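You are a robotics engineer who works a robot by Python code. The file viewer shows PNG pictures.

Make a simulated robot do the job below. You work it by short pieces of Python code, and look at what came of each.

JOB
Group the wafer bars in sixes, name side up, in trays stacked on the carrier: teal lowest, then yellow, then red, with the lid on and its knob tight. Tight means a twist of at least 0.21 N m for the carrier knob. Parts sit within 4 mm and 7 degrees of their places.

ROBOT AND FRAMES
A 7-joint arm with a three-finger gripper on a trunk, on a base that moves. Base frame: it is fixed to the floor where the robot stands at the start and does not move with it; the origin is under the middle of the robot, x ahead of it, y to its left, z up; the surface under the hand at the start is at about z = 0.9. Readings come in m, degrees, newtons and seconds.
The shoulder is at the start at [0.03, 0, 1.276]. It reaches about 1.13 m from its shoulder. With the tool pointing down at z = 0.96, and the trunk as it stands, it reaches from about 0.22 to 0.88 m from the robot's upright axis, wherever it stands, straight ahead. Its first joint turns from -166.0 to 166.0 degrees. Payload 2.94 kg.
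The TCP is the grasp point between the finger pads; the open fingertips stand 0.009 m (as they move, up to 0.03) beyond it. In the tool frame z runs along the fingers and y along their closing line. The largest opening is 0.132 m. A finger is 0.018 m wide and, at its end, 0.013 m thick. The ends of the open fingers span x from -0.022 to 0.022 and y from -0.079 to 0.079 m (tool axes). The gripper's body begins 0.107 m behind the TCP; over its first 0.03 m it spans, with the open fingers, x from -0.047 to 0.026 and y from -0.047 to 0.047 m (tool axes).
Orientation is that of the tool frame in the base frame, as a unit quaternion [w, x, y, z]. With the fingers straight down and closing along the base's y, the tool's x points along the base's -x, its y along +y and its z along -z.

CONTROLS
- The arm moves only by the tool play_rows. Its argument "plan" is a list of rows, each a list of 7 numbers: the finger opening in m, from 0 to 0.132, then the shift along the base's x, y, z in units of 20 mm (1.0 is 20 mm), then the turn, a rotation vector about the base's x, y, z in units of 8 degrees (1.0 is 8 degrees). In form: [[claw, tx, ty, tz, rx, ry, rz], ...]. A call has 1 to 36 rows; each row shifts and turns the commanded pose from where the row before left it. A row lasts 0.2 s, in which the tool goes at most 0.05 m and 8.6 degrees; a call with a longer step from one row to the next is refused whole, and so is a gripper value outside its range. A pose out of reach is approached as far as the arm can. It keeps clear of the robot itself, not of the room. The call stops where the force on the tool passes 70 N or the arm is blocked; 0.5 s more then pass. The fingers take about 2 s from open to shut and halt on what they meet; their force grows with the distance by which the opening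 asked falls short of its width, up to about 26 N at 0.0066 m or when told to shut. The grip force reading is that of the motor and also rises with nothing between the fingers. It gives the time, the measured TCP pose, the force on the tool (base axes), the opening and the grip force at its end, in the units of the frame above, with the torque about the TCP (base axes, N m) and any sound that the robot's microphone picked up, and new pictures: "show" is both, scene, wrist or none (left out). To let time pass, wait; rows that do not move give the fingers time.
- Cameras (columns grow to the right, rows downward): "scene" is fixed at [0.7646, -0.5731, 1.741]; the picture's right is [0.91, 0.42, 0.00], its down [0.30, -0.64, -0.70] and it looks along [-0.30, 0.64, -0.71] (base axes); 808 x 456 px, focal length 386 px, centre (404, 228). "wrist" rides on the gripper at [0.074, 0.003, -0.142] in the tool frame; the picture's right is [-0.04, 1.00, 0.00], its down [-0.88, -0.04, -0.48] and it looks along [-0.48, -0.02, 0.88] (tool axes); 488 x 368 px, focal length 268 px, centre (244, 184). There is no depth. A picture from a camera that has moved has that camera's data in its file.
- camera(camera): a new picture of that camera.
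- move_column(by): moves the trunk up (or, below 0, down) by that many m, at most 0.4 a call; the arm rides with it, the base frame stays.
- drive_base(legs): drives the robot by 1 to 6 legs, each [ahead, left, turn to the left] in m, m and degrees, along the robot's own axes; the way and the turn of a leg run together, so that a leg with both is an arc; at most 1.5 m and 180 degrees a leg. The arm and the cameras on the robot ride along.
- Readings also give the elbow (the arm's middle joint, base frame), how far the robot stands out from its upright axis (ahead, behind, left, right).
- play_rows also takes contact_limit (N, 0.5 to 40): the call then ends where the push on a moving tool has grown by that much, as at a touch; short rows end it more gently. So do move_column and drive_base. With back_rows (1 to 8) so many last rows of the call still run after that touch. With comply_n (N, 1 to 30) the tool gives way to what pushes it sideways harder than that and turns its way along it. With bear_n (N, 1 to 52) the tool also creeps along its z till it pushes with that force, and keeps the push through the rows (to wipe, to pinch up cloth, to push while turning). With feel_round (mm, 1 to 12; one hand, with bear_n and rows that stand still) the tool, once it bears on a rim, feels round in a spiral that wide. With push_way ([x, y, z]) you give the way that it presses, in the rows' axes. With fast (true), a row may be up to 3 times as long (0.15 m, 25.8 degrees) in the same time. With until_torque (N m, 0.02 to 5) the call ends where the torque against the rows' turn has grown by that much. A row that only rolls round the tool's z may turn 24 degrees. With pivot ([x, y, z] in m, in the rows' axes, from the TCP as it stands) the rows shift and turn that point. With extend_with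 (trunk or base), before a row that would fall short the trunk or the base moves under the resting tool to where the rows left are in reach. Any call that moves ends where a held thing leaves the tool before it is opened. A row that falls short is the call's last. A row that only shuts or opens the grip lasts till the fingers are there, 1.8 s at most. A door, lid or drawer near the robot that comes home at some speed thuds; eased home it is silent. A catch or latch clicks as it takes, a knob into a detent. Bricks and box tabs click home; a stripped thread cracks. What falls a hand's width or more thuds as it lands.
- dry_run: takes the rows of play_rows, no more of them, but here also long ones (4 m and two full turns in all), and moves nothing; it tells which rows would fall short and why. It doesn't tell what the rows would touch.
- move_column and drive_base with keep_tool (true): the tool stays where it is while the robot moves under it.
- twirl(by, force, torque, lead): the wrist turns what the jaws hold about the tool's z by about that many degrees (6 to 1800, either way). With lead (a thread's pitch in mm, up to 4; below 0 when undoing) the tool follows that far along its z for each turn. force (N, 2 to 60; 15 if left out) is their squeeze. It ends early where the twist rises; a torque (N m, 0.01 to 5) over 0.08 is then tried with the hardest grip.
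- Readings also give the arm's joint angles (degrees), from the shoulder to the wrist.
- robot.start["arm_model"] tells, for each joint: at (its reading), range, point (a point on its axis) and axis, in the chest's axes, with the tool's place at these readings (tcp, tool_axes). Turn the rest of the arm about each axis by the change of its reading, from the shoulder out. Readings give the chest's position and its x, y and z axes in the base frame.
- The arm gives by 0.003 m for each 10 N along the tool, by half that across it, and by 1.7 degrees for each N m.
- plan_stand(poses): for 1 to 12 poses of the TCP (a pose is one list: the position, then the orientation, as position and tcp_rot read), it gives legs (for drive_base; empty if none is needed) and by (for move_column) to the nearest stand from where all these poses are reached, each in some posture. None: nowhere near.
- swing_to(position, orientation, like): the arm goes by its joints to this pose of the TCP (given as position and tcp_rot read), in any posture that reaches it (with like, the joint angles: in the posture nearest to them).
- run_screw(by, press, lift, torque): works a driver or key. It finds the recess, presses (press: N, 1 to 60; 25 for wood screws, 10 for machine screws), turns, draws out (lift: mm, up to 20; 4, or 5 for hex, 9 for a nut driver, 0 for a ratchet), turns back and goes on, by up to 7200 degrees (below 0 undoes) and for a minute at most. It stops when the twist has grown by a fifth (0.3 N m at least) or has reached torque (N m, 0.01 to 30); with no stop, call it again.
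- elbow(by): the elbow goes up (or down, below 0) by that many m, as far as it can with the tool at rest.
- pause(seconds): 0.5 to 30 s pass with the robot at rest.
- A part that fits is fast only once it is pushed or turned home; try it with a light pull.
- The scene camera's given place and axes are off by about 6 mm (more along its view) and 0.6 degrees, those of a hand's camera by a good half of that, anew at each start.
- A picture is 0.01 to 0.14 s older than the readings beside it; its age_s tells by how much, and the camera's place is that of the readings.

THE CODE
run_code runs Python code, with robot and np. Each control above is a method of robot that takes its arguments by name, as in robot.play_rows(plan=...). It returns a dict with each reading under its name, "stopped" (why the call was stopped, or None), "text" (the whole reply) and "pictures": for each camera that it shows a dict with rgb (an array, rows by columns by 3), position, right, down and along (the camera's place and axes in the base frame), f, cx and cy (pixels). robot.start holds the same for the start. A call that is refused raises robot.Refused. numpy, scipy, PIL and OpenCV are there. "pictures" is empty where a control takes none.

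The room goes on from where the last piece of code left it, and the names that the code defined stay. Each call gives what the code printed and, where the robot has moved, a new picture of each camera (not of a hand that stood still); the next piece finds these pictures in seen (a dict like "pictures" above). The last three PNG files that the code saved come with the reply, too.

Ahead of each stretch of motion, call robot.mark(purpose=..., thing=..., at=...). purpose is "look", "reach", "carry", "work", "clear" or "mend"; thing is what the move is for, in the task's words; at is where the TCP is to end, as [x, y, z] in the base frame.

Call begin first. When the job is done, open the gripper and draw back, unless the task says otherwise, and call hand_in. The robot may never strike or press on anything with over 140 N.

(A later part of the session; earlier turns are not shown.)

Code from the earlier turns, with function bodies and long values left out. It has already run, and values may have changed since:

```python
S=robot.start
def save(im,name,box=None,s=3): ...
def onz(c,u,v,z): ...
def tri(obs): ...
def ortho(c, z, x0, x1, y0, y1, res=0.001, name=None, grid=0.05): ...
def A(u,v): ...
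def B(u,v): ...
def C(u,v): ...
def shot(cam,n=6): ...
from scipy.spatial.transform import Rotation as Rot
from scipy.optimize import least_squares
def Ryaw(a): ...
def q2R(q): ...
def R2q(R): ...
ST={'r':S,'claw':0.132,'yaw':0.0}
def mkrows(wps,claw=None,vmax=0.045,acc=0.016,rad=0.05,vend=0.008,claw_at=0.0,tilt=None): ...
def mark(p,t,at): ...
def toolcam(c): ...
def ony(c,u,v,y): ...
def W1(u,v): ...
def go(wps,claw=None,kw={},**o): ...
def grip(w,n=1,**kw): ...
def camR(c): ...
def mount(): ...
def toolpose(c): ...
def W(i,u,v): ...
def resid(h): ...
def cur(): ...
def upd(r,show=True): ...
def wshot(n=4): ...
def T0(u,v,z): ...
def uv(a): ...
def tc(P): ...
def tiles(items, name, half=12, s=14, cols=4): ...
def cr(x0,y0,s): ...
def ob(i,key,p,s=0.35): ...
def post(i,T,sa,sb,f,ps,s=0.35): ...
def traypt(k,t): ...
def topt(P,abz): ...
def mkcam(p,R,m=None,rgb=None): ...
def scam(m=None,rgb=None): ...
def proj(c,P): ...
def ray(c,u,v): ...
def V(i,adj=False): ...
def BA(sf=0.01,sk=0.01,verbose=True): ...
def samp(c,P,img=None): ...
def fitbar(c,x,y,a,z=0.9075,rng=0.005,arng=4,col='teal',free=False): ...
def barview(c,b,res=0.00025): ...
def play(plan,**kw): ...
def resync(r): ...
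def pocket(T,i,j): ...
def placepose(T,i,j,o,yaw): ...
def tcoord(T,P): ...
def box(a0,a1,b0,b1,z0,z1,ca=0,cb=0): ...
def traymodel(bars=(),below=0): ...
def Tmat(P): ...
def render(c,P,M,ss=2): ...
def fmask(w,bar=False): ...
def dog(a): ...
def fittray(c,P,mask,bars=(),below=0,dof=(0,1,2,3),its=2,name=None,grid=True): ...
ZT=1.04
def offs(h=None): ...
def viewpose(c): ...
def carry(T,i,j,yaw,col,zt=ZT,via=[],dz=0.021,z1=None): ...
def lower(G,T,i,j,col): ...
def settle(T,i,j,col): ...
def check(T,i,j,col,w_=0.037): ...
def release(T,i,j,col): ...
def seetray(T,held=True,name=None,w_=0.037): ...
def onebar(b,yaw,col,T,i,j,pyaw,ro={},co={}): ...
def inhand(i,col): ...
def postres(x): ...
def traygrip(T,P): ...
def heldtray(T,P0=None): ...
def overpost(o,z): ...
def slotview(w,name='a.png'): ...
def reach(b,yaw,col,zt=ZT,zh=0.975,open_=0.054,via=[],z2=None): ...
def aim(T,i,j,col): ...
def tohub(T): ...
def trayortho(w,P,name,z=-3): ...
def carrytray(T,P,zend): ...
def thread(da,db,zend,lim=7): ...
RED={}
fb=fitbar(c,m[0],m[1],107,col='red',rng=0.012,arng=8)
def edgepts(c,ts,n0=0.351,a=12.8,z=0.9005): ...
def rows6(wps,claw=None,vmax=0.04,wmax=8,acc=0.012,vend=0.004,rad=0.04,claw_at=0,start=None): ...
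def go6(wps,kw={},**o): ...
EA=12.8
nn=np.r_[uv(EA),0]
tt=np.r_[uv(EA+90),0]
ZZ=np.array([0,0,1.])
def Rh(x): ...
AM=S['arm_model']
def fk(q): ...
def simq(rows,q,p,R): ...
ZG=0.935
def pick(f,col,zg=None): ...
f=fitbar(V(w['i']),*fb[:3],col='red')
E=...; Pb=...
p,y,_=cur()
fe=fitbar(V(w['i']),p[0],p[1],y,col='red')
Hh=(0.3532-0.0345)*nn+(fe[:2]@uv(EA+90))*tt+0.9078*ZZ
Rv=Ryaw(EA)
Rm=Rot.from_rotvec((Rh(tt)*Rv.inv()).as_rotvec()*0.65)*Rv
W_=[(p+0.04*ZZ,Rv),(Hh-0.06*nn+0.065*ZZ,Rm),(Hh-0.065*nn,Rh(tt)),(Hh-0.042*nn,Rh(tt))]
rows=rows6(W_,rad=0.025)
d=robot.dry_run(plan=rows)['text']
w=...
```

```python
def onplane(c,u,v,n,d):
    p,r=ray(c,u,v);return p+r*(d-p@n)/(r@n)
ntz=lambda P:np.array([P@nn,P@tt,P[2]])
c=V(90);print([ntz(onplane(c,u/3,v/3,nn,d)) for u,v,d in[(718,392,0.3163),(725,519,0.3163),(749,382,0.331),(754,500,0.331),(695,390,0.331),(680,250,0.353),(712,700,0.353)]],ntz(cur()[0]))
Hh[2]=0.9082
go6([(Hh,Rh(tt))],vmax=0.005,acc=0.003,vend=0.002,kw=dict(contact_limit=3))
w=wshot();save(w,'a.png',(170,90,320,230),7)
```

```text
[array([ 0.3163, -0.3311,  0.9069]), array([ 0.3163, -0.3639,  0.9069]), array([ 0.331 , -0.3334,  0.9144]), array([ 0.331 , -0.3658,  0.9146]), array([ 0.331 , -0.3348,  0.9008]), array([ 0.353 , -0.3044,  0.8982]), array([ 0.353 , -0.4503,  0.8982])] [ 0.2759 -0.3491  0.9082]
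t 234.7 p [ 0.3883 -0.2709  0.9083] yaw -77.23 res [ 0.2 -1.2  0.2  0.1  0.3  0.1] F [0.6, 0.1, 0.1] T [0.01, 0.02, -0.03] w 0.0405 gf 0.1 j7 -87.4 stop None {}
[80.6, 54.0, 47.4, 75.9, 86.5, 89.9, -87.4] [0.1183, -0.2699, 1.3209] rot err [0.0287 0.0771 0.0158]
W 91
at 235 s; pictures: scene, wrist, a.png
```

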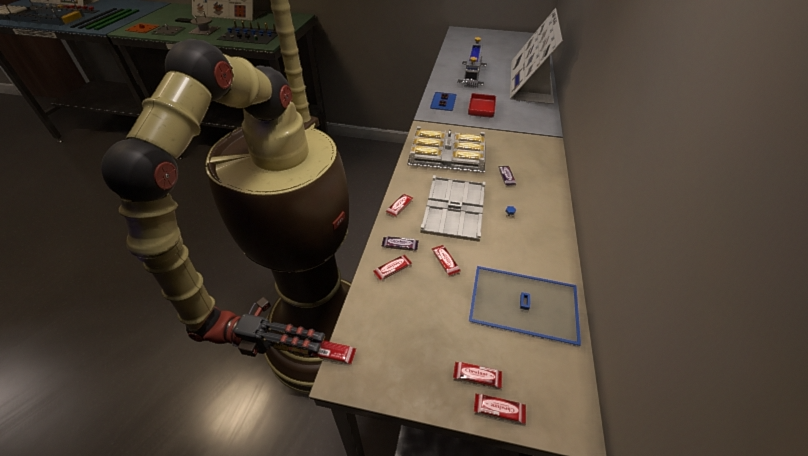

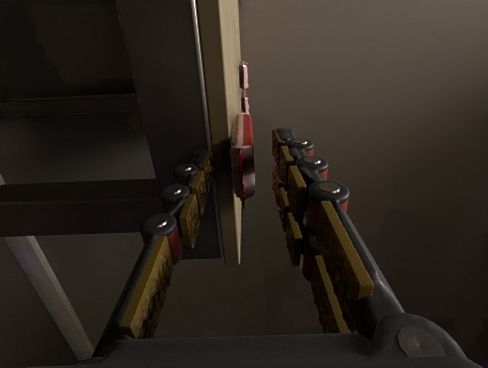

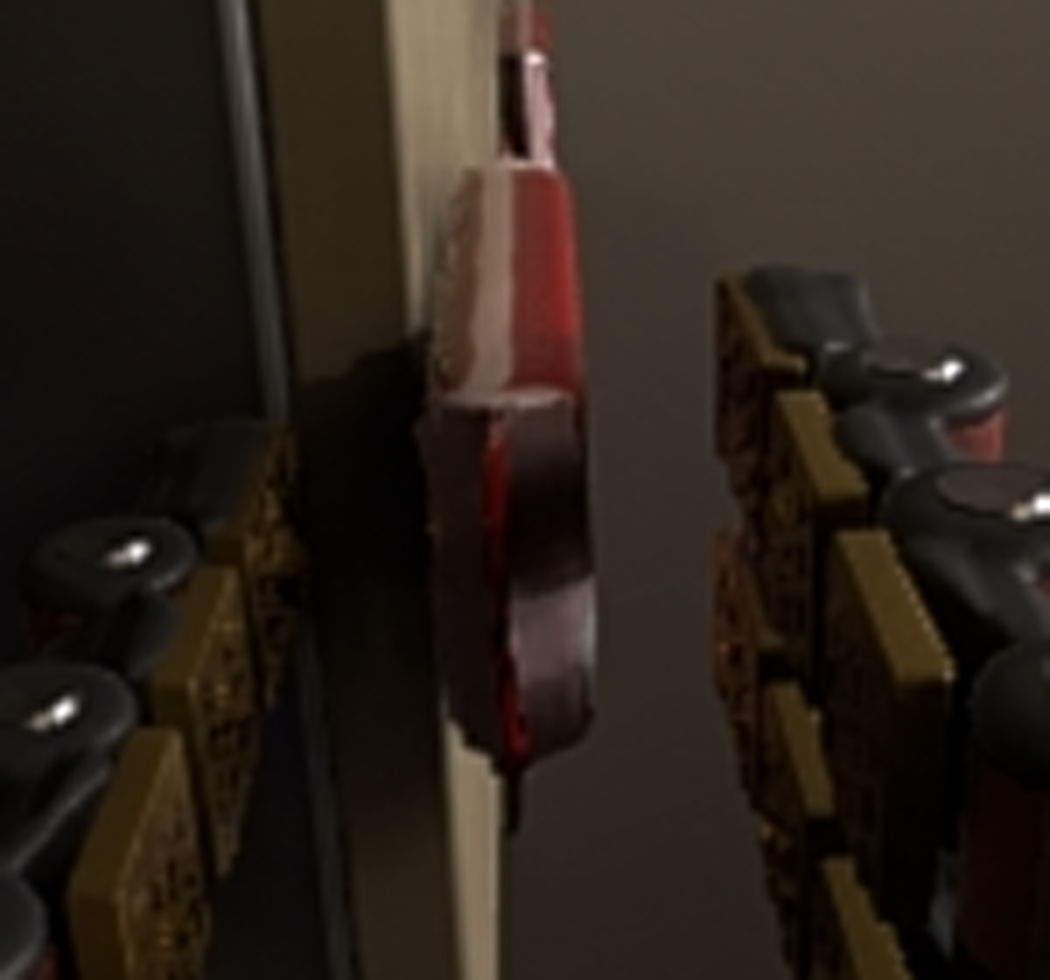

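```python
r=grip(0.0105);w=wshot();a=w['rgb'][90:230,170:320]
if r['grip_force']>8 and r['grip_width']>0.012:
    p,_,R=cur();mark('mend','red wafer bar',Hh)
    go6([(p+0.02*ZZ,R)],vmax=0.008,acc=0.004,vend=0.003)
    w=wshot()
save(np.hstack([a,w['rgb'][90:230,170:320]]),'a.png',None,5)
```

```text
t 236.5 p [ 0.3882 -0.2708  0.9083] yaw -77.20 res [-0.1  0.2 -0.  -0.2  0.2 -0. ] F [0.01, 0.01, 0.12] T [0.03, 0.0, -0.03] w 0.0151 gf 13.7 j7 -87.8 stop None {}
W 92
t 237.9 p [ 0.3885 -0.2712  0.9284] yaw -77.17 res [ 0.4 -0.6  0.2 -0.2  0.1 -0. ] F [0.7, 0.0, -0.4] T [0.02, 0.02, -0.01] w 0.0151 gf 13.7 j7 -87.2 stop None {}
[80.6, 50.8, 47.7, 78.3, 86.5, 90.0, -87.2] [0.115, -0.2645, 1.3452] rot err [-0.0426  0.0314 -0.0053]
W 93
at 238 s; pictures: scene, wrist, a.png
```

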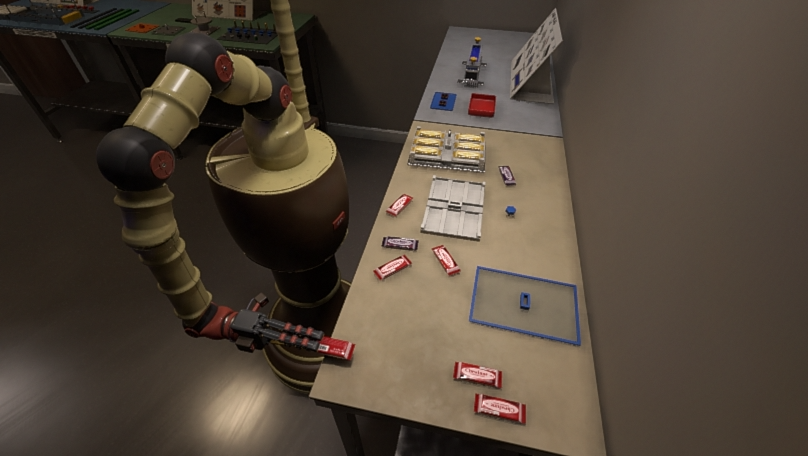

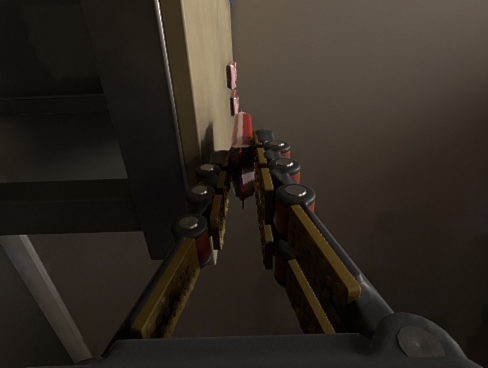

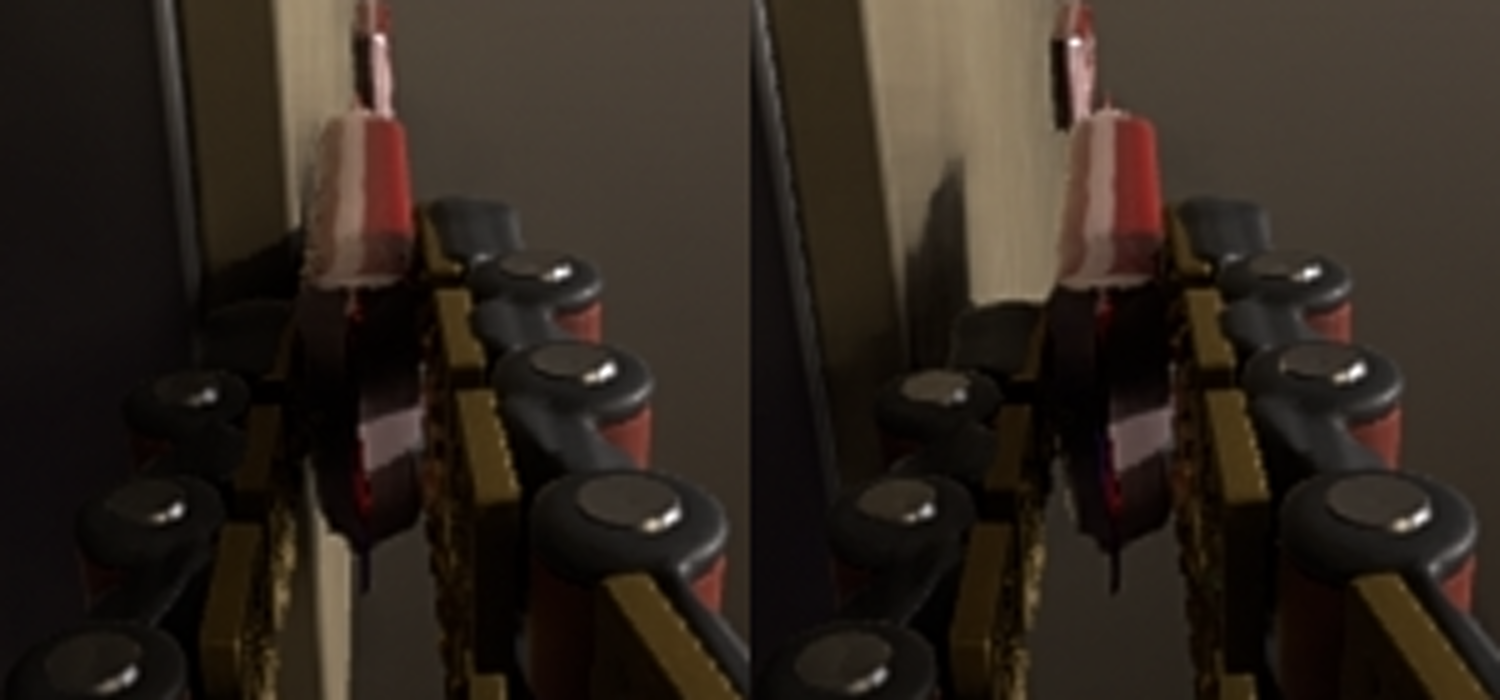

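```python
rl=lambda a:Rh(tt*np.cos(np.radians(a))+ZZ*np.sin(np.radians(a)))
Up=Hh+0.042*ZZ+0.025*nn
W_=[(Up-0.015*nn,rl(5)),(Up,rl(30)),(Up,rl(150)),(Hh+0.032*ZZ-0.001*nn,rl(180)),(Hh+0.008*ZZ-0.001*nn,rl(180))]
rows=rows6(W_,rad=0.02,vmax=0.02,wmax=8.3,acc=0.006,vend=0.002);d=robot.dry_run(plan=rows)['text'];print(len(rows),d)
if 'every' in d:
    go6(W_,rad=0.02,vmax=0.02,wmax=8.3,acc=0.006,vend=0.002);w=wshot();save(w,'a.png');print(ntz(cur()[0]))
```

```text
27 every row is in reach
t 243.6 p [ 0.3877 -0.2696  0.9158] yaw 102.79 res [ 0.7  1.1 -0.8  0.3 -0.3 -0.2] F [-0.2, 0.0, -1.0] T [0.0, 0.04, -0.06] w 0.0151 gf 13.4 j7 88.0 stop None {}
[80.4, 63.0, 27.5, 91.4, 86.7, 89.9, 88.0] [0.117, -0.2994, 1.333] rot err [-0.0219  0.2857  0.0366]
W 94
[ 0.3183 -0.3488  0.9158]
at 244 s; pictures: scene, wrist, a.png
```

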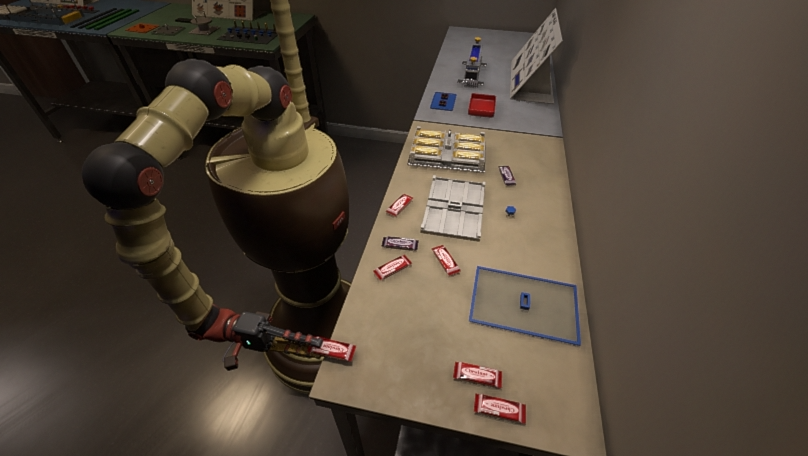

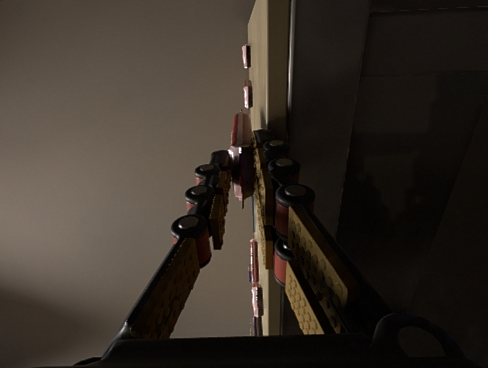

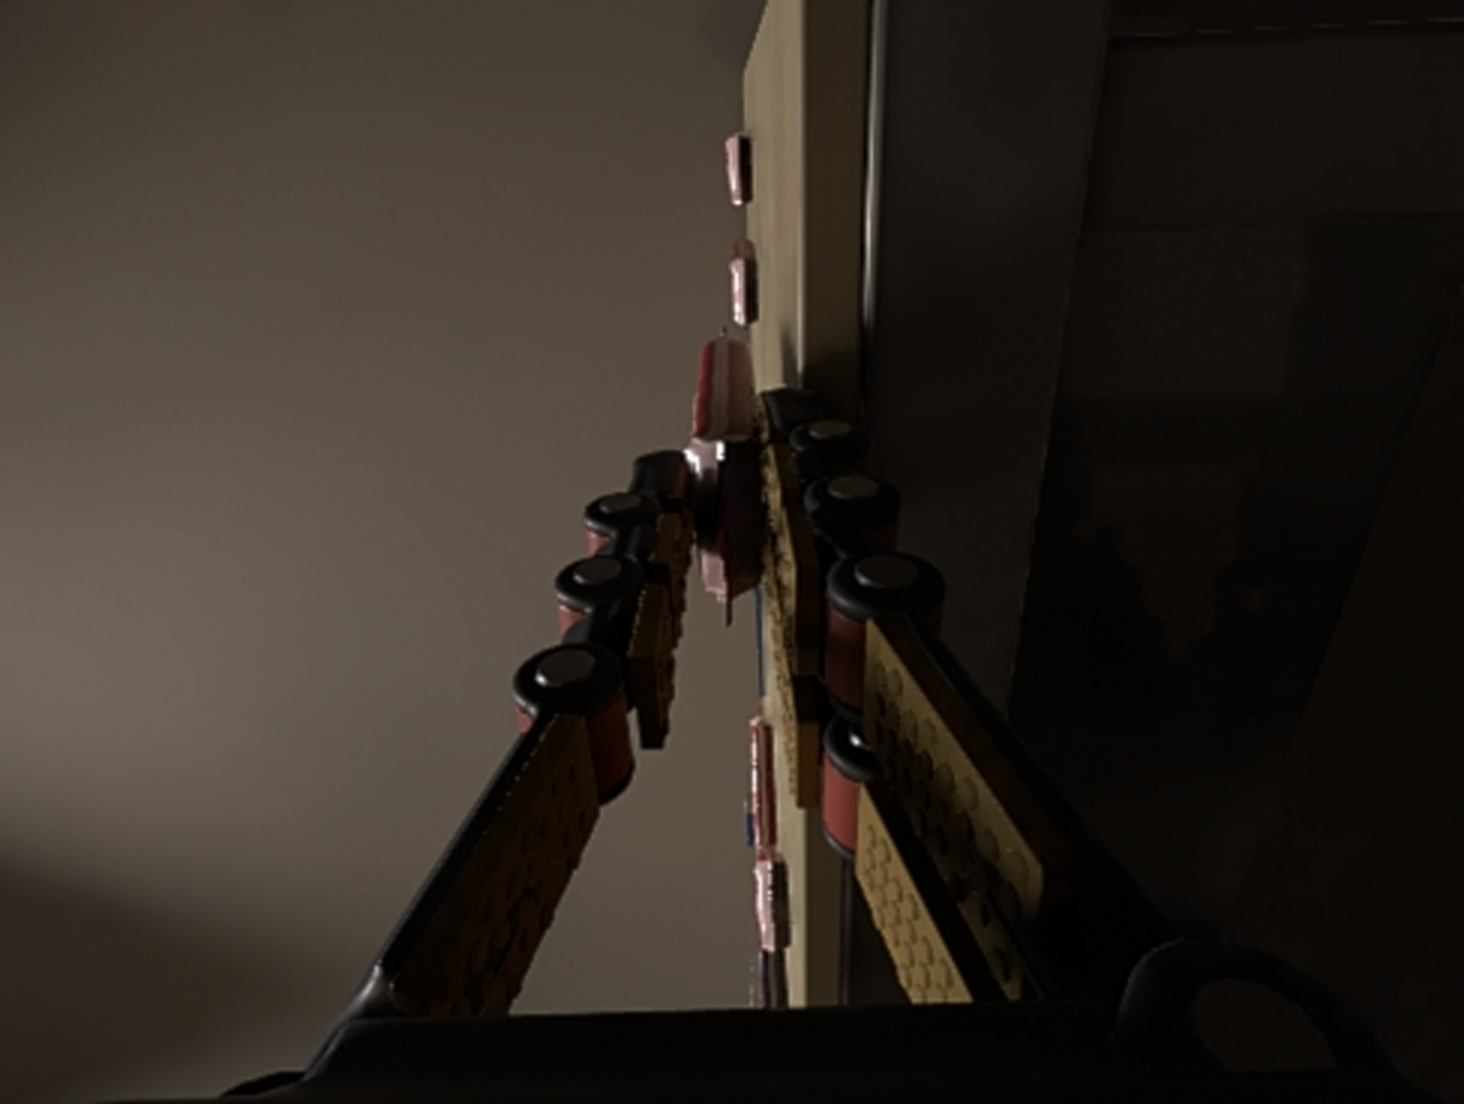

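```python
c_=ST['claw'];upd(play([[c_,0,0,-x,0,0,0] for x in(.13,.11,.08,.06,.05,.04)],contact_limit=2));print(ntz(cur()[0]))
w=wshot();a=w['rgb'][90:230,170:320]
if cur()[0][2]<0.9105:grip(0.04)
w=wshot();save(np.clip(255*(np.hstack([a,w['rgb'][90:230,170:320]])/170.)**.7,0,255),'a.png',None,5)
sc=shot('scene',2);fe2=fitbar(scam(rgb=sc['rgb']),*fe[:3],col='red');print(fe2,ntz(np.r_[fe2[:2],0]))
```

```text
t 245.6 p [ 0.3876 -0.2692  0.9058] yaw 102.76 res [-0.2  0.6  0.   0.2 -0.4 -0.1] F [-1.3, -0.5, 2.8] T [0.04, -0.12, -0.02] w 0.0151 gf 13.2 j7 87.8 stop stopped in row 6: the force on the tool changed by as much as was asked; the commanded pose now lies on the row's line, as far along as the tool got {}
[ 0.3183 -0.3484  0.9058]
W 95
t 246.8 p [ 0.3875 -0.2688  0.906 ] yaw 102.73 res [-0.1  0.5  0.1  0.2 -0.2 -0.1] F [0.03, -0.1, 0.55] T [-0.02, -0.02, 0.01] w 0.0394 gf 0.1 j7 87.8 stop None {}
W 96
[ 0.4366 -0.2592 14.5373  0.9075  0.186 ] [ 0.3683 -0.3495  0.    ]
at 247 s; pictures: scene, wrist, a.png
```

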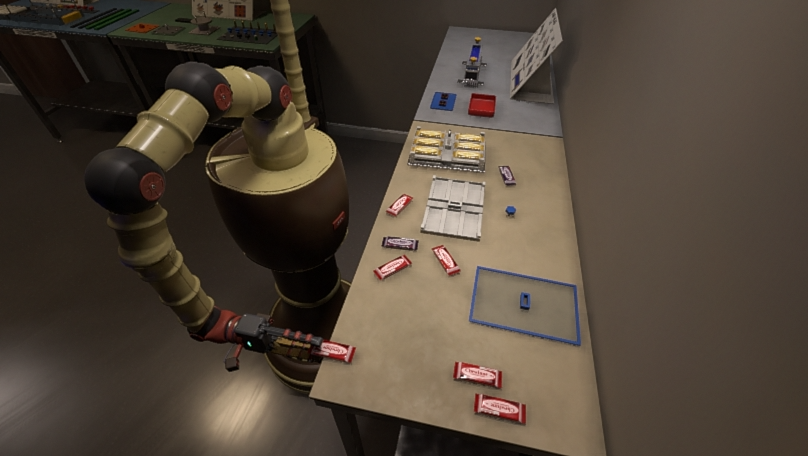

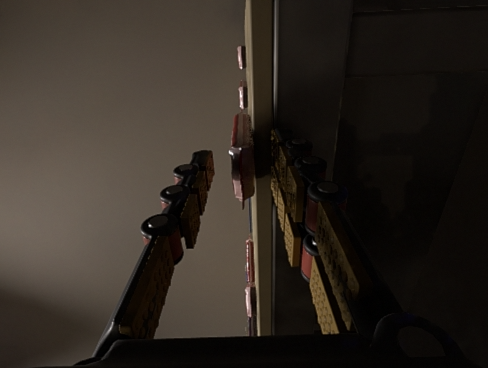

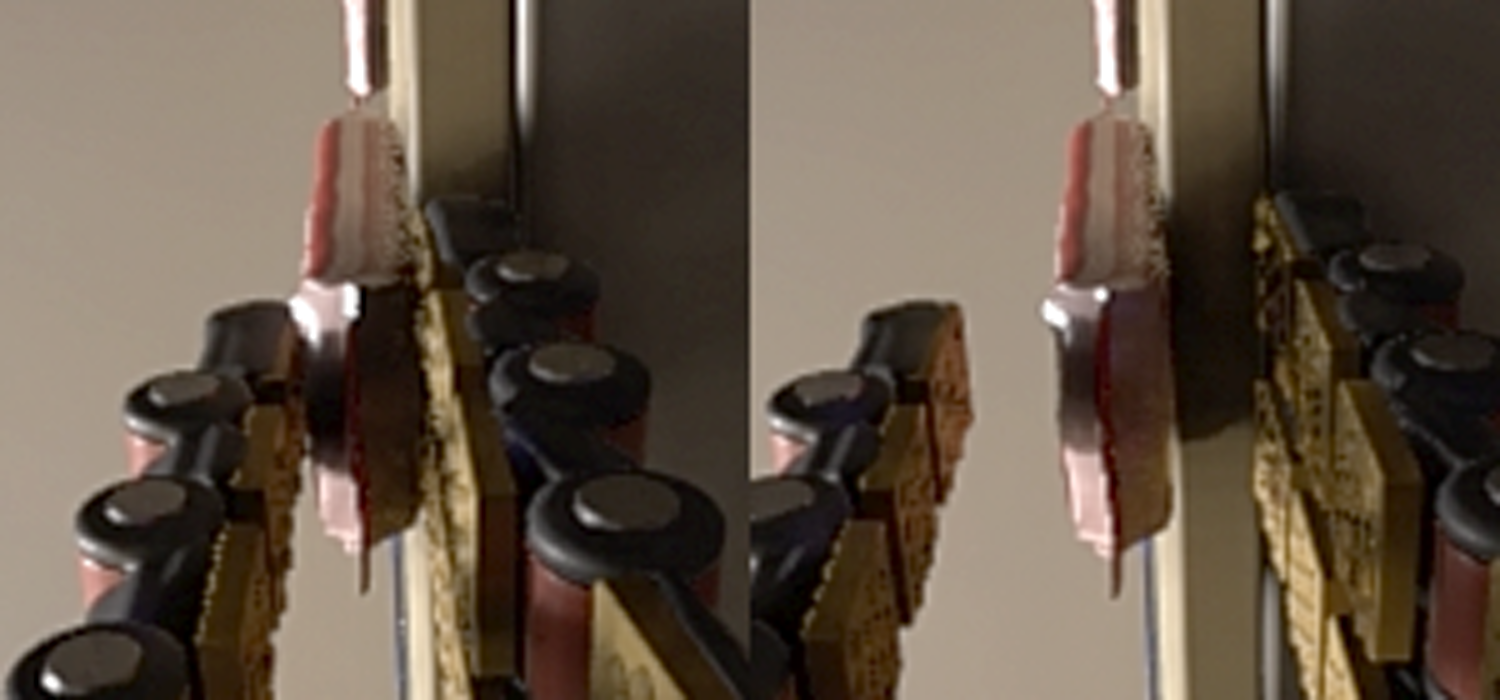

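```python
p,_,R=cur();Rv=Ryaw(EA-180);Rm=Rot.from_rotvec((Rv*R.inv()).as_rotvec()*0.35)*R
mark('mend','red wafer bar',[fe[0],fe[1],ZG])
W_=[(p-0.07*nn,R),(p-0.06*nn+0.08*ZZ,Rm),(np.r_[fe[:2],1.0],Rv),(np.r_[fe[:2],0.972],Rv)]
rows=rows6(W_,rad=0.025);d=robot.dry_run(plan=rows)['text'];print(len(rows),d)
if 'every' in d:
    ST['yaw']=EA-180;go6(W_,rad=0.025,claw=0.054,claw_at=0.3);w=wshot();f=fitbar(V(w['i']),fe[0],fe[1],EA-180,col='red');print(f,ntz(np.r_[f[:2],0]));save(w,'a.png',None,2)
```

```text
21 every row is in reach
t 251.5 p [ 0.4366 -0.2596  0.9727] yaw -167.15 res [ 0.1 -0.8  0.8  0.3 -0.   0. ] F [0.5, -0.2, -0.1] T [-0.02, -0.01, 0.0] w 0.0538 gf 0.0 j7 121.7 stop None {}
[44.7, 29.5, 18.4, 103.9, 0.6, 28.1, 121.7] [0.2673, -0.0952, 1.5904] rot err [0.0954 0.007  0.0529]
W 97
[   0.4359   -0.2572 -167.8239    0.9075    0.3391] [ 0.3681 -0.3474  0.    ]
at 251 s; pictures: scene, wrist, a.png
```

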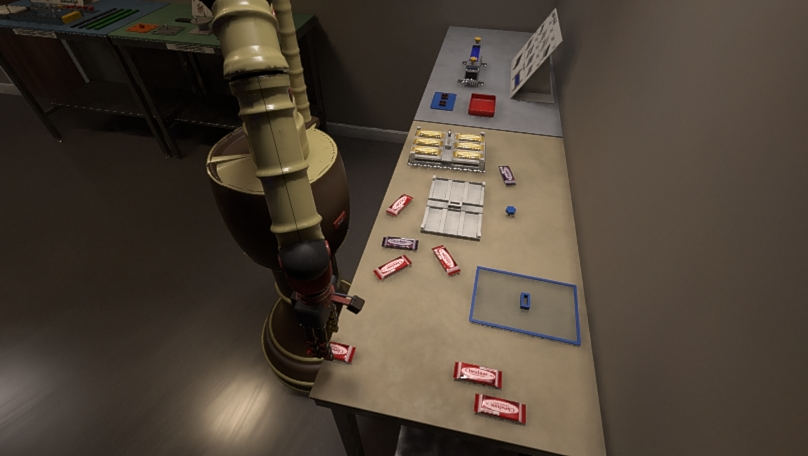

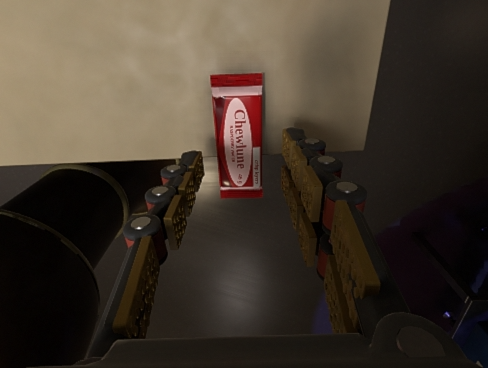

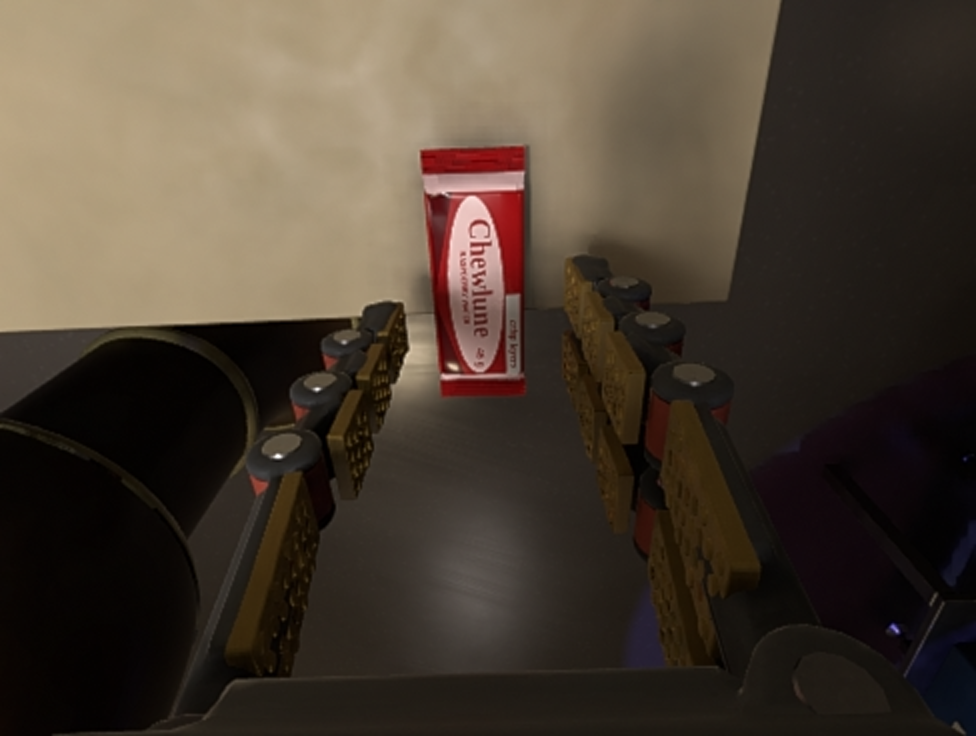

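```python
ZP=0.0358
def carry(T,i,j,yaw,col,zt=ZT,via=[],dz=0.021,z1=None):
    G=placepose(T,i,j,ST['o'],yaw);p,y,_=cur();mark('carry',col+' wafer bar',G)
    r=go([np.r_[p[:2],z1 or zt,y]]+via+[np.r_[G[:2],zt,G[3]],G+[0,0,dz,0]],rad=[0.05]+[0.08]*len(via)+[0.03],vend=0.003,vmax=0.04,acc=0.009)
    return aim(T,i,j,col)
f[:2]=f[:2]*.7+fe[:2]*.3
if pick(f,'red'):
    G=carry('T2',-1,-1,-76,'red',zt=0.995)
    if ST['s']>0.55 and lower(G,'T2',-1,-1,'red'):release('T2',-1,-1,'red')
```

```text
t 253.0 p [ 0.4363 -0.2586  0.9352] yaw -167.77 res [ 0.3 -1.2  0.3  0.3 -0.1  0.3] F [0.2, -0.3, -0.2] T [-0.01, -0.02, -0.05] w 0.0538 gf 0.1 j7 122.1 stop None {}
t 254.5 p [ 0.4365 -0.2591  0.9354] yaw -167.83 res [ 0.3 -0.7  0.3  0.3 -0.  -0.3] F [-0.06, -0.19, 0.6] T [-0.04, -0.07, -0.02] w 0.0369 gf 12.7 j7 122.6 stop None {}
W 98
in hand [ 0.0012 -0.0001 -0.2519] 0.028143996895050205
t 259.4 p [0.4854 0.2385 0.9627] yaw -76.08 res [ 0.5  0.2  0.7 -0.3  0.5 -0.1] F [0.5, 0.8, -0.4] T [0.0, -0.01, 0.01] w 0.0369 gf 12.5 j7 91.6 stop None {}
W 99
tray [522.77 321.57 922.67 103.65   0.61  -0.29] 0.842
in hand [ 0.0013 -0.     -0.1202]
delta [ -0.0793  -0.0512 -21.7208  -0.0181]
t 261.1 p [0.4854 0.2382 0.9411] yaw -76.10 res [ 0.1 -0.3  0.2 -0.2  0.3 -0. ] F [0.2, 0.1, 1.1] T [0.01, 0.0, 0.01] w 0.0369 gf 13.1 j7 91.7 stop None {}
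W 100
tray [522.03 321.53 924.31 103.66   0.66   0.16] 0.827
bar in pocket error [-0.3  0.7 -1. ] in hand [ 0.0002 -0.0001 -0.3683]
t 261.9 p [0.4856 0.2378 0.9412] yaw -76.11 res [ 0.3 -0.5  0.3 -0.3  0.2 -0. ] F [0.0, 0.32, -0.02] T [0.03, 0.01, -0.02] w 0.0442 gf 0.0 j7 91.8 stop None {}
W 101
at 262 s; pictures: scene, wrist, b.png
```

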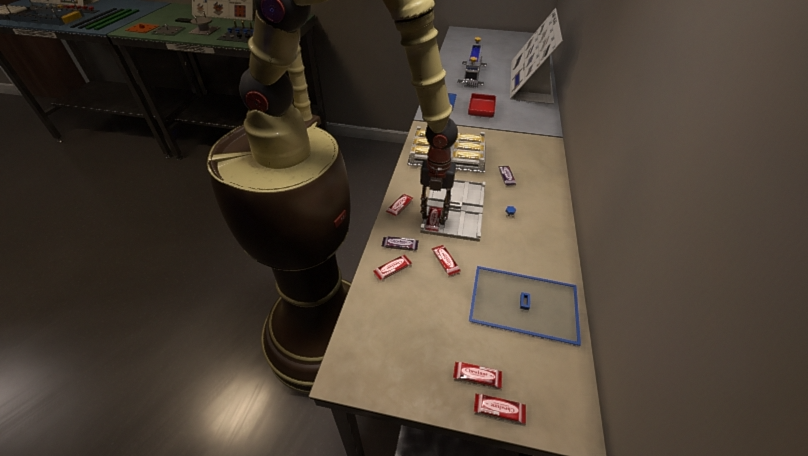

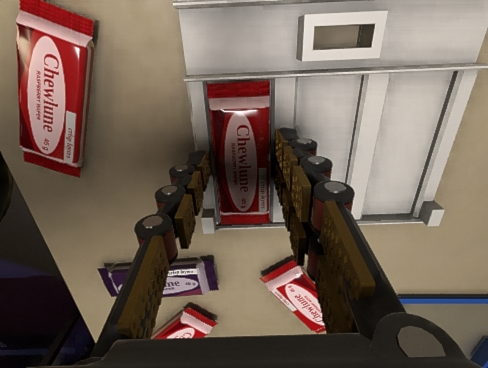

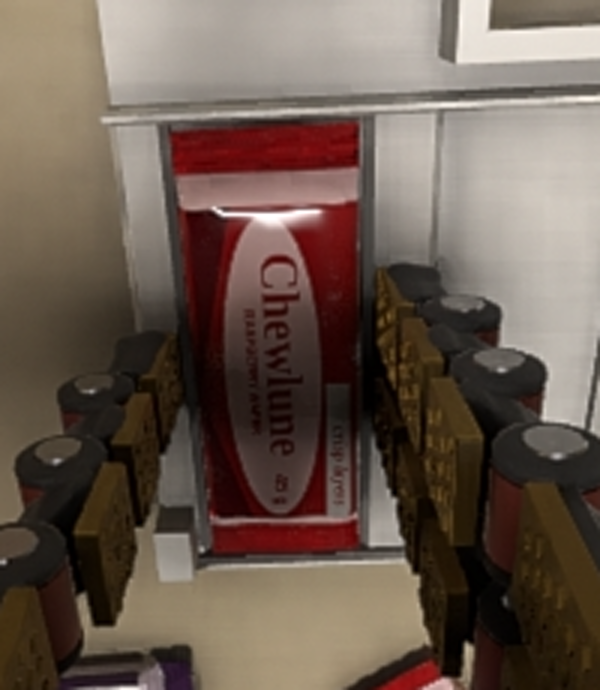

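```python
def carry(T,i,j,yaw,col,zt=ZT,via=[],dz=0.021,z1=None,vmax=0.04,acc=0.009):
    G=placepose(T,i,j,ST['o'],yaw);p,y,_=cur();mark('carry',col+' wafer bar',G)
    r=go([np.r_[p[:2],z1 or zt,y]]+via+[np.r_[G[:2],zt,G[3]],G+[0,0,dz,0]],rad=[0.05]+[0.08]*len(via)+[0.03],vend=0.003,vmax=vmax,acc=acc)
    return aim(T,i,j,col)
b=RED['r1'];print(fitbar(V(101),*b[:3],col='red'))
print(onebar(b,b[2]-180,'red','T2',1,-1,-76,ro=dict(zt=0.992,z2=0.99,zh=0.97),co=dict(zt=0.988,vmax=0.025,acc=0.006)))
```

```text
[ 0.3615  0.2542 81.2919  0.9075  0.3817]
t 263.8 p [0.3603 0.255  0.9695] yaw -99.16 res [-0.8  1.1 -1.1 -0.1  0.2  0. ] F [0.6, 0.0, 0.2] T [0.03, 0.01, -0.03] w 0.0545 gf 0.1 j7 123.7 stop None {}
W 102
bar [  0.3616   0.2519 -99.0082   0.9075   0.374 ]
t 265.0 p [0.3619 0.2522 0.9348] yaw -99.04 res [ 0.6  0.4 -0.5 -0.2  0.2 -0.2] F [0.8, 0.7, -0.2] T [-0.02, 0.05, -0.01] w 0.0545 gf 0.0 j7 123.1 stop None {}
t 266.4 p [0.3623 0.2522 0.9346] yaw -99.03 res [ 0.6 -0.  -0.5 -0.1 -0.1  0. ] F [-0.24, -0.09, -0.12] T [0.0, 0.02, 0.03] w 0.0369 gf 12.6 j7 123.7 stop None {}
W 103
in hand [-0.0015 -0.0002  0.0278] 0.027232433788513144
t 269.4 p [0.4513 0.3785 0.9625] yaw -76.40 res [ 0.3  0.5  0.3 -0.1  0.1 -0.3] F [-0.9, 0.6, -0.3] T [0.01, 0.01, 0.0] w 0.0369 gf 13.0 j7 109.2 stop None {}
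W 104
tray [522.2  321.6  921.97 103.82   0.31  -0.35] 0.857
in hand [-0.0017 -0.0004 -0.0542]
delta [ -0.1006  -0.1551 -21.4802   0.1889]
t 271.1 p [0.4515 0.3775 0.9413] yaw -76.18 res [ 0.4 -1.3  0.6 -0.1  0.3  0.2] F [-0.3, -0.2, -0.3] T [-0.03, -0.03, 0.0] w 0.0369 gf 13.0 j7 108.5 stop None {}
W 105
tray [522.81 321.96 922.08 103.54   0.38  -0.4 ] 0.869
bar in pocket error [-1.3 -0.7  0.7] in hand [-0.0019 -0.0002  0.3072]
t 272.1 p [0.4517 0.3769 0.9414] yaw -76.16 res [ 0.4 -0.9  0.  -0.2  0.1  0.1] F [0.01, -0.06, -0.07] T [0.01, -0.05, 0.06] w 0.0445 gf 0.1 j7 108.7 stop None {}
W 106
True
at 272 s; pictures: scene, wrist, a.png, b.png
```

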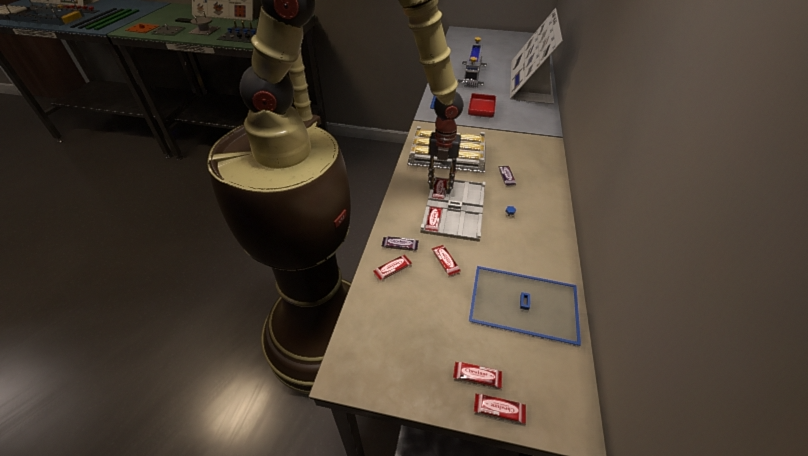

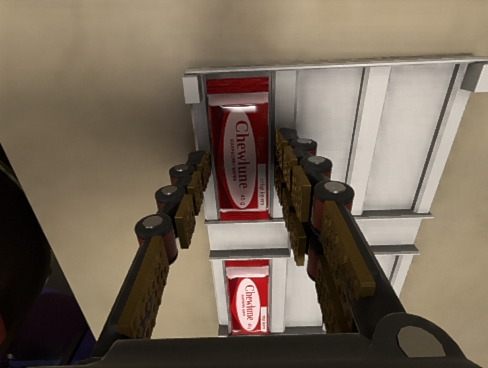

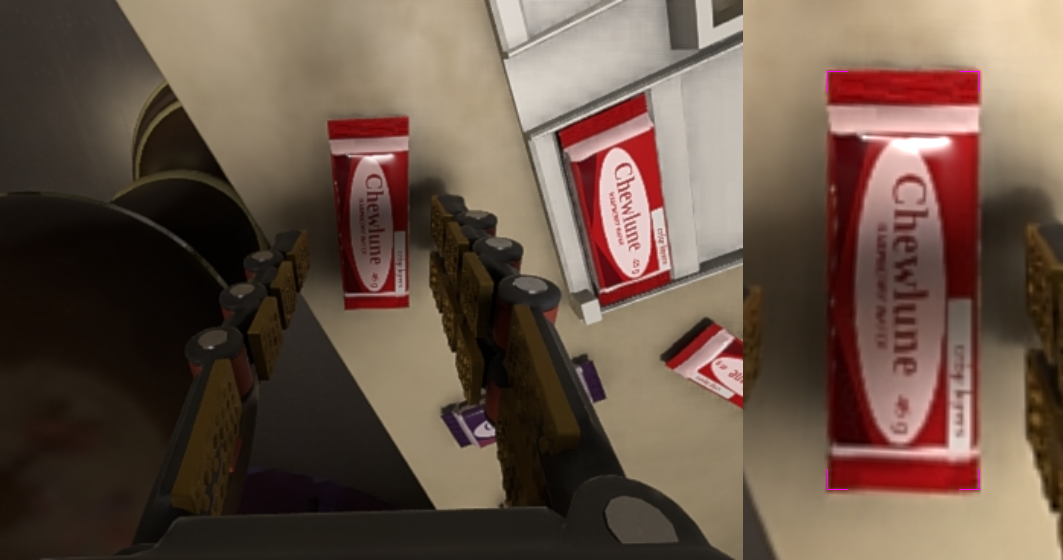

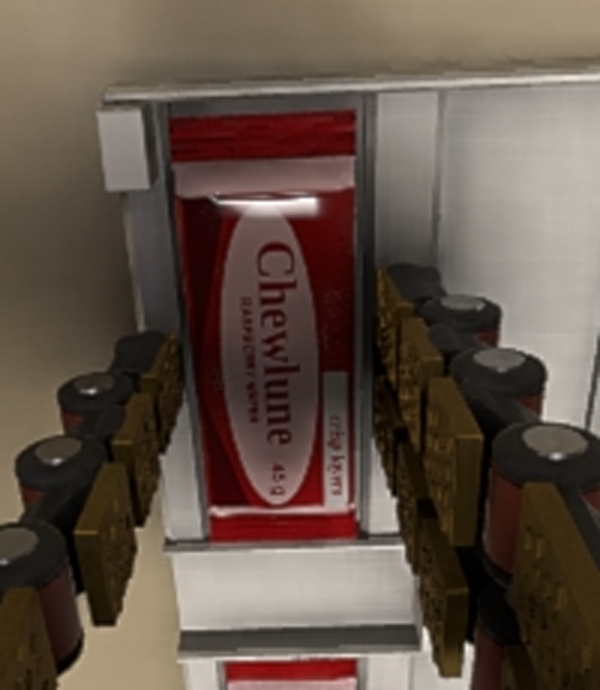

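```python
b=RED['r4'];print(onebar(b,b[2]-180,'red','T2',1,0,-76,ro=dict(zt=0.995,z2=0.995,zh=0.97),co=dict(zt=0.992)))
```

```text
t 275.8 p [0.4527 0.0199 0.9701] yaw -120.78 res [-0.8  0.1  0.3  0.2  0.2  0.2] F [1.0, -0.3, -0.6] T [0.01, 0.01, 0.0] w 0.0546 gf 0.0 j7 106.5 stop None {}
W 107
bar [   0.4557    0.017  -121.14      0.9075    0.3532]
t 277.2 p [0.4557 0.0176 0.9346] yaw -121.14 res [ 0.1  0.9 -0.8  0.2  0.   0. ] F [0.4, -0.4, 0.1] T [-0.01, -0.02, -0.01] w 0.0546 gf 0.0 j7 105.5 stop None {}
t 278.7 p [0.4561 0.0174 0.9347] yaw -121.14 res [ 0.5 -0.3  0.1  0.2  0.1  0. ] F [-0.21, 0.16, 0.34] T [0.03, -0.03, -0.03] w 0.0367 gf 12.2 j7 105.5 stop None {}
W 108
in hand [ 0.0013 -0.0002 -0.0542] 0.02774582239325818
t 282.9 p [0.5048 0.3954 0.9629] yaw -76.32 res [-0.3  1.7  1.2 -0.2  0.1 -0.1] F [-0.6, 0.4, -0.8] T [0.01, -0.03, 0.05] w 0.0367 gf 12.1 j7 107.8 stop None {}
W 109
tray [522.84 320.12 920.94 103.74   0.33  -0.01] 0.824
in hand [ 0.0002 -0.0003 -0.3832]
delta [  0.1291  -0.6755 -21.9262   0.1131]
t 285.2 p [0.5048 0.3947 0.9408] yaw -76.25 res [-0.2  0.  -0.3 -0.2  0.  -0.2] F [0.3, 0.7, -0.4] T [-0.04, -0.01, 0.03] w 0.0367 gf 13.1 j7 107.6 stop None {}
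W 110
tray [523.78 321.58 922.34 103.75   0.01  -0.01] 0.845
bar in pocket error [ 0.8 -1.2 -0.2] in hand [ 0.0007 -0.0002  0.1814]
t 286.0 p [0.5048 0.3953 0.9411] yaw -76.29 res [ 0.   0.9  0.6 -0.2  0.  -0.2] F [-0.27, 0.07, -0.18] T [0.02, 0.01, -0.01] w 0.0444 gf 0.1 j7 107.8 stop None {}
W 111
True
at 286 s; pictures: scene, wrist, a.png, b.png
```

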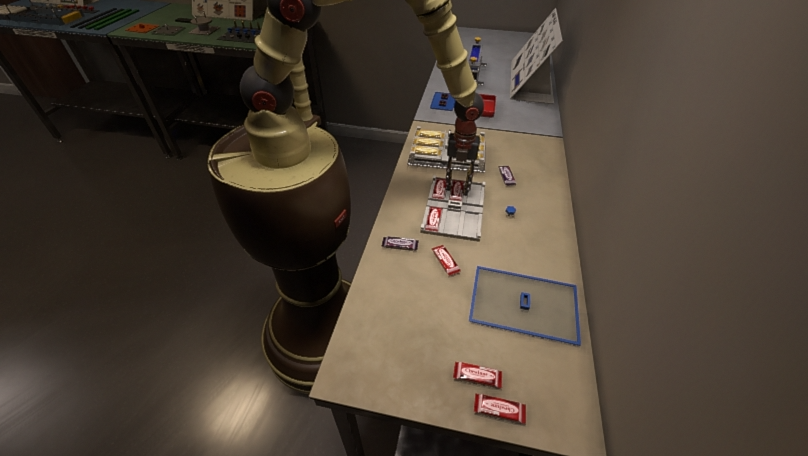

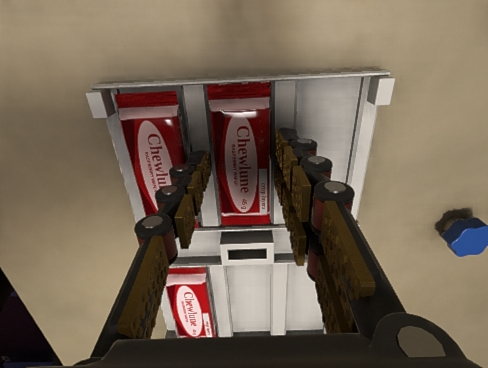

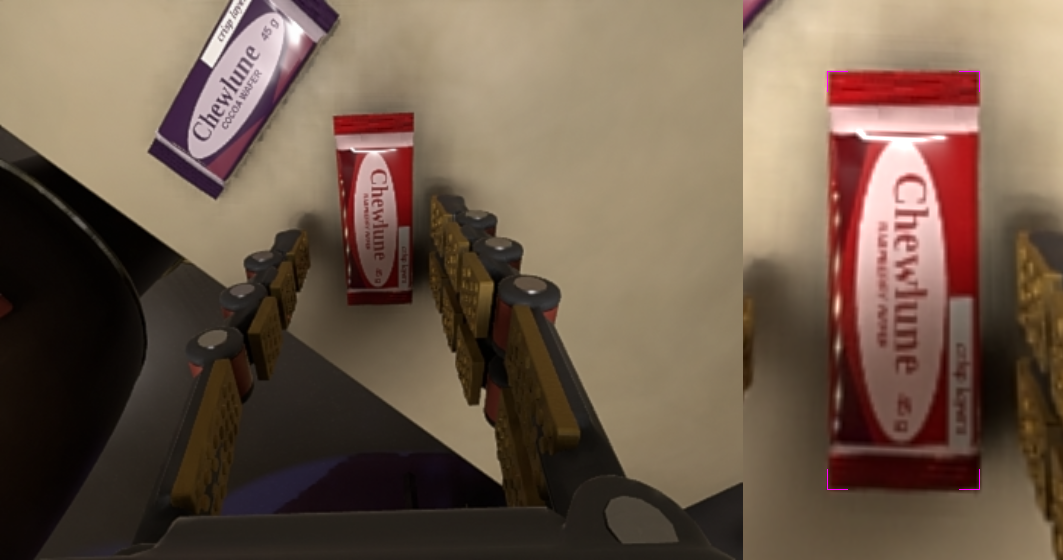

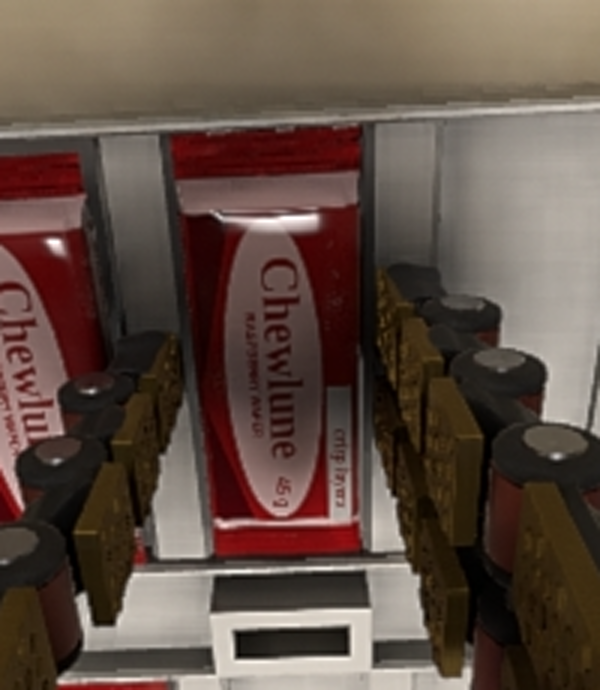

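```python
b=RED['r3'];print(onebar(b,b[2],'red','T2',1,1,-76,ro=dict(zt=0.995,z2=0.995,zh=0.97),co=dict(zt=0.992)))
```

```text
t 288.7 p [0.5732 0.1058 0.9698] yaw -41.33 res [-1.4 -0.6 -0.5 -0.1 -0.2  0.1] F [-0.1, 0.0, -0.3] T [0.03, 0.02, 0.04] w 0.0544 gf 0.1 j7 39.3 stop None {}
W 112
bar [  0.5766   0.1058 -41.3039   0.9075   0.3608]
t 290.0 p [0.5761 0.106  0.9351] yaw -41.30 res [-0.8  0.3  0.3  0.  -0.  -0. ] F [-0.5, 1.1, -0.4] T [-0.02, -0.04, -0.02] w 0.0544 gf 0.0 j7 39.5 stop None {}
t 291.5 p [0.5764 0.1065 0.9353] yaw -41.30 res [ 0.4  0.7  0.5 -0.   0.1  0. ] F [-0.12, -0.05, 0.16] T [-0.02, -0.02, -0.03] w 0.037 gf 12.8 j7 39.8 stop None {}
W 113
in hand [ 0.0011 -0.0003 -0.0492] 0.028685771026411788
t 294.6 p [0.5593 0.4073 0.9625] yaw -76.21 res [-1.1  0.3  0.2  0.1 -0.1  0.3] F [0.3, 0.4, -0.9] T [0.01, -0.02, 0.04] w 0.037 gf 12.6 j7 106.0 stop None {}
W 114
tray [522.52 322.37 920.75 103.47   0.15  -0.07] 0.817
in hand [ 0.0009 -0.0002 -0.15  ]
delta [  0.2872   0.0255 -21.5671  -0.271 ]
t 296.3 p [0.5595 0.4074 0.9409] yaw -76.48 res [-0.   0.2  0.1 -0.1 -0.1  0. ] F [0.2, 0.0, -0.1] T [-0.01, -0.04, -0.05] w 0.037 gf 12.3 j7 106.6 stop None {}
W 115
tray [522.42 321.83 922.2  103.7    0.27  -0.19] 0.793
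bar in pocket error [-0.2 -0.  -0.5] in hand [-0.0003 -0.0001  0.0303]
t 297.1 p [0.5598 0.4075 0.9406] yaw -76.47 res [ 0.3  0.1 -0.7 -0.1  0.1  0. ] F [0.05, -0.19, -0.3] T [0.0, 0.01, 0.01] w 0.0443 gf 0.0 j7 106.6 stop None {}
W 116
True
at 297 s; pictures: scene, wrist, a.png, b.png
```

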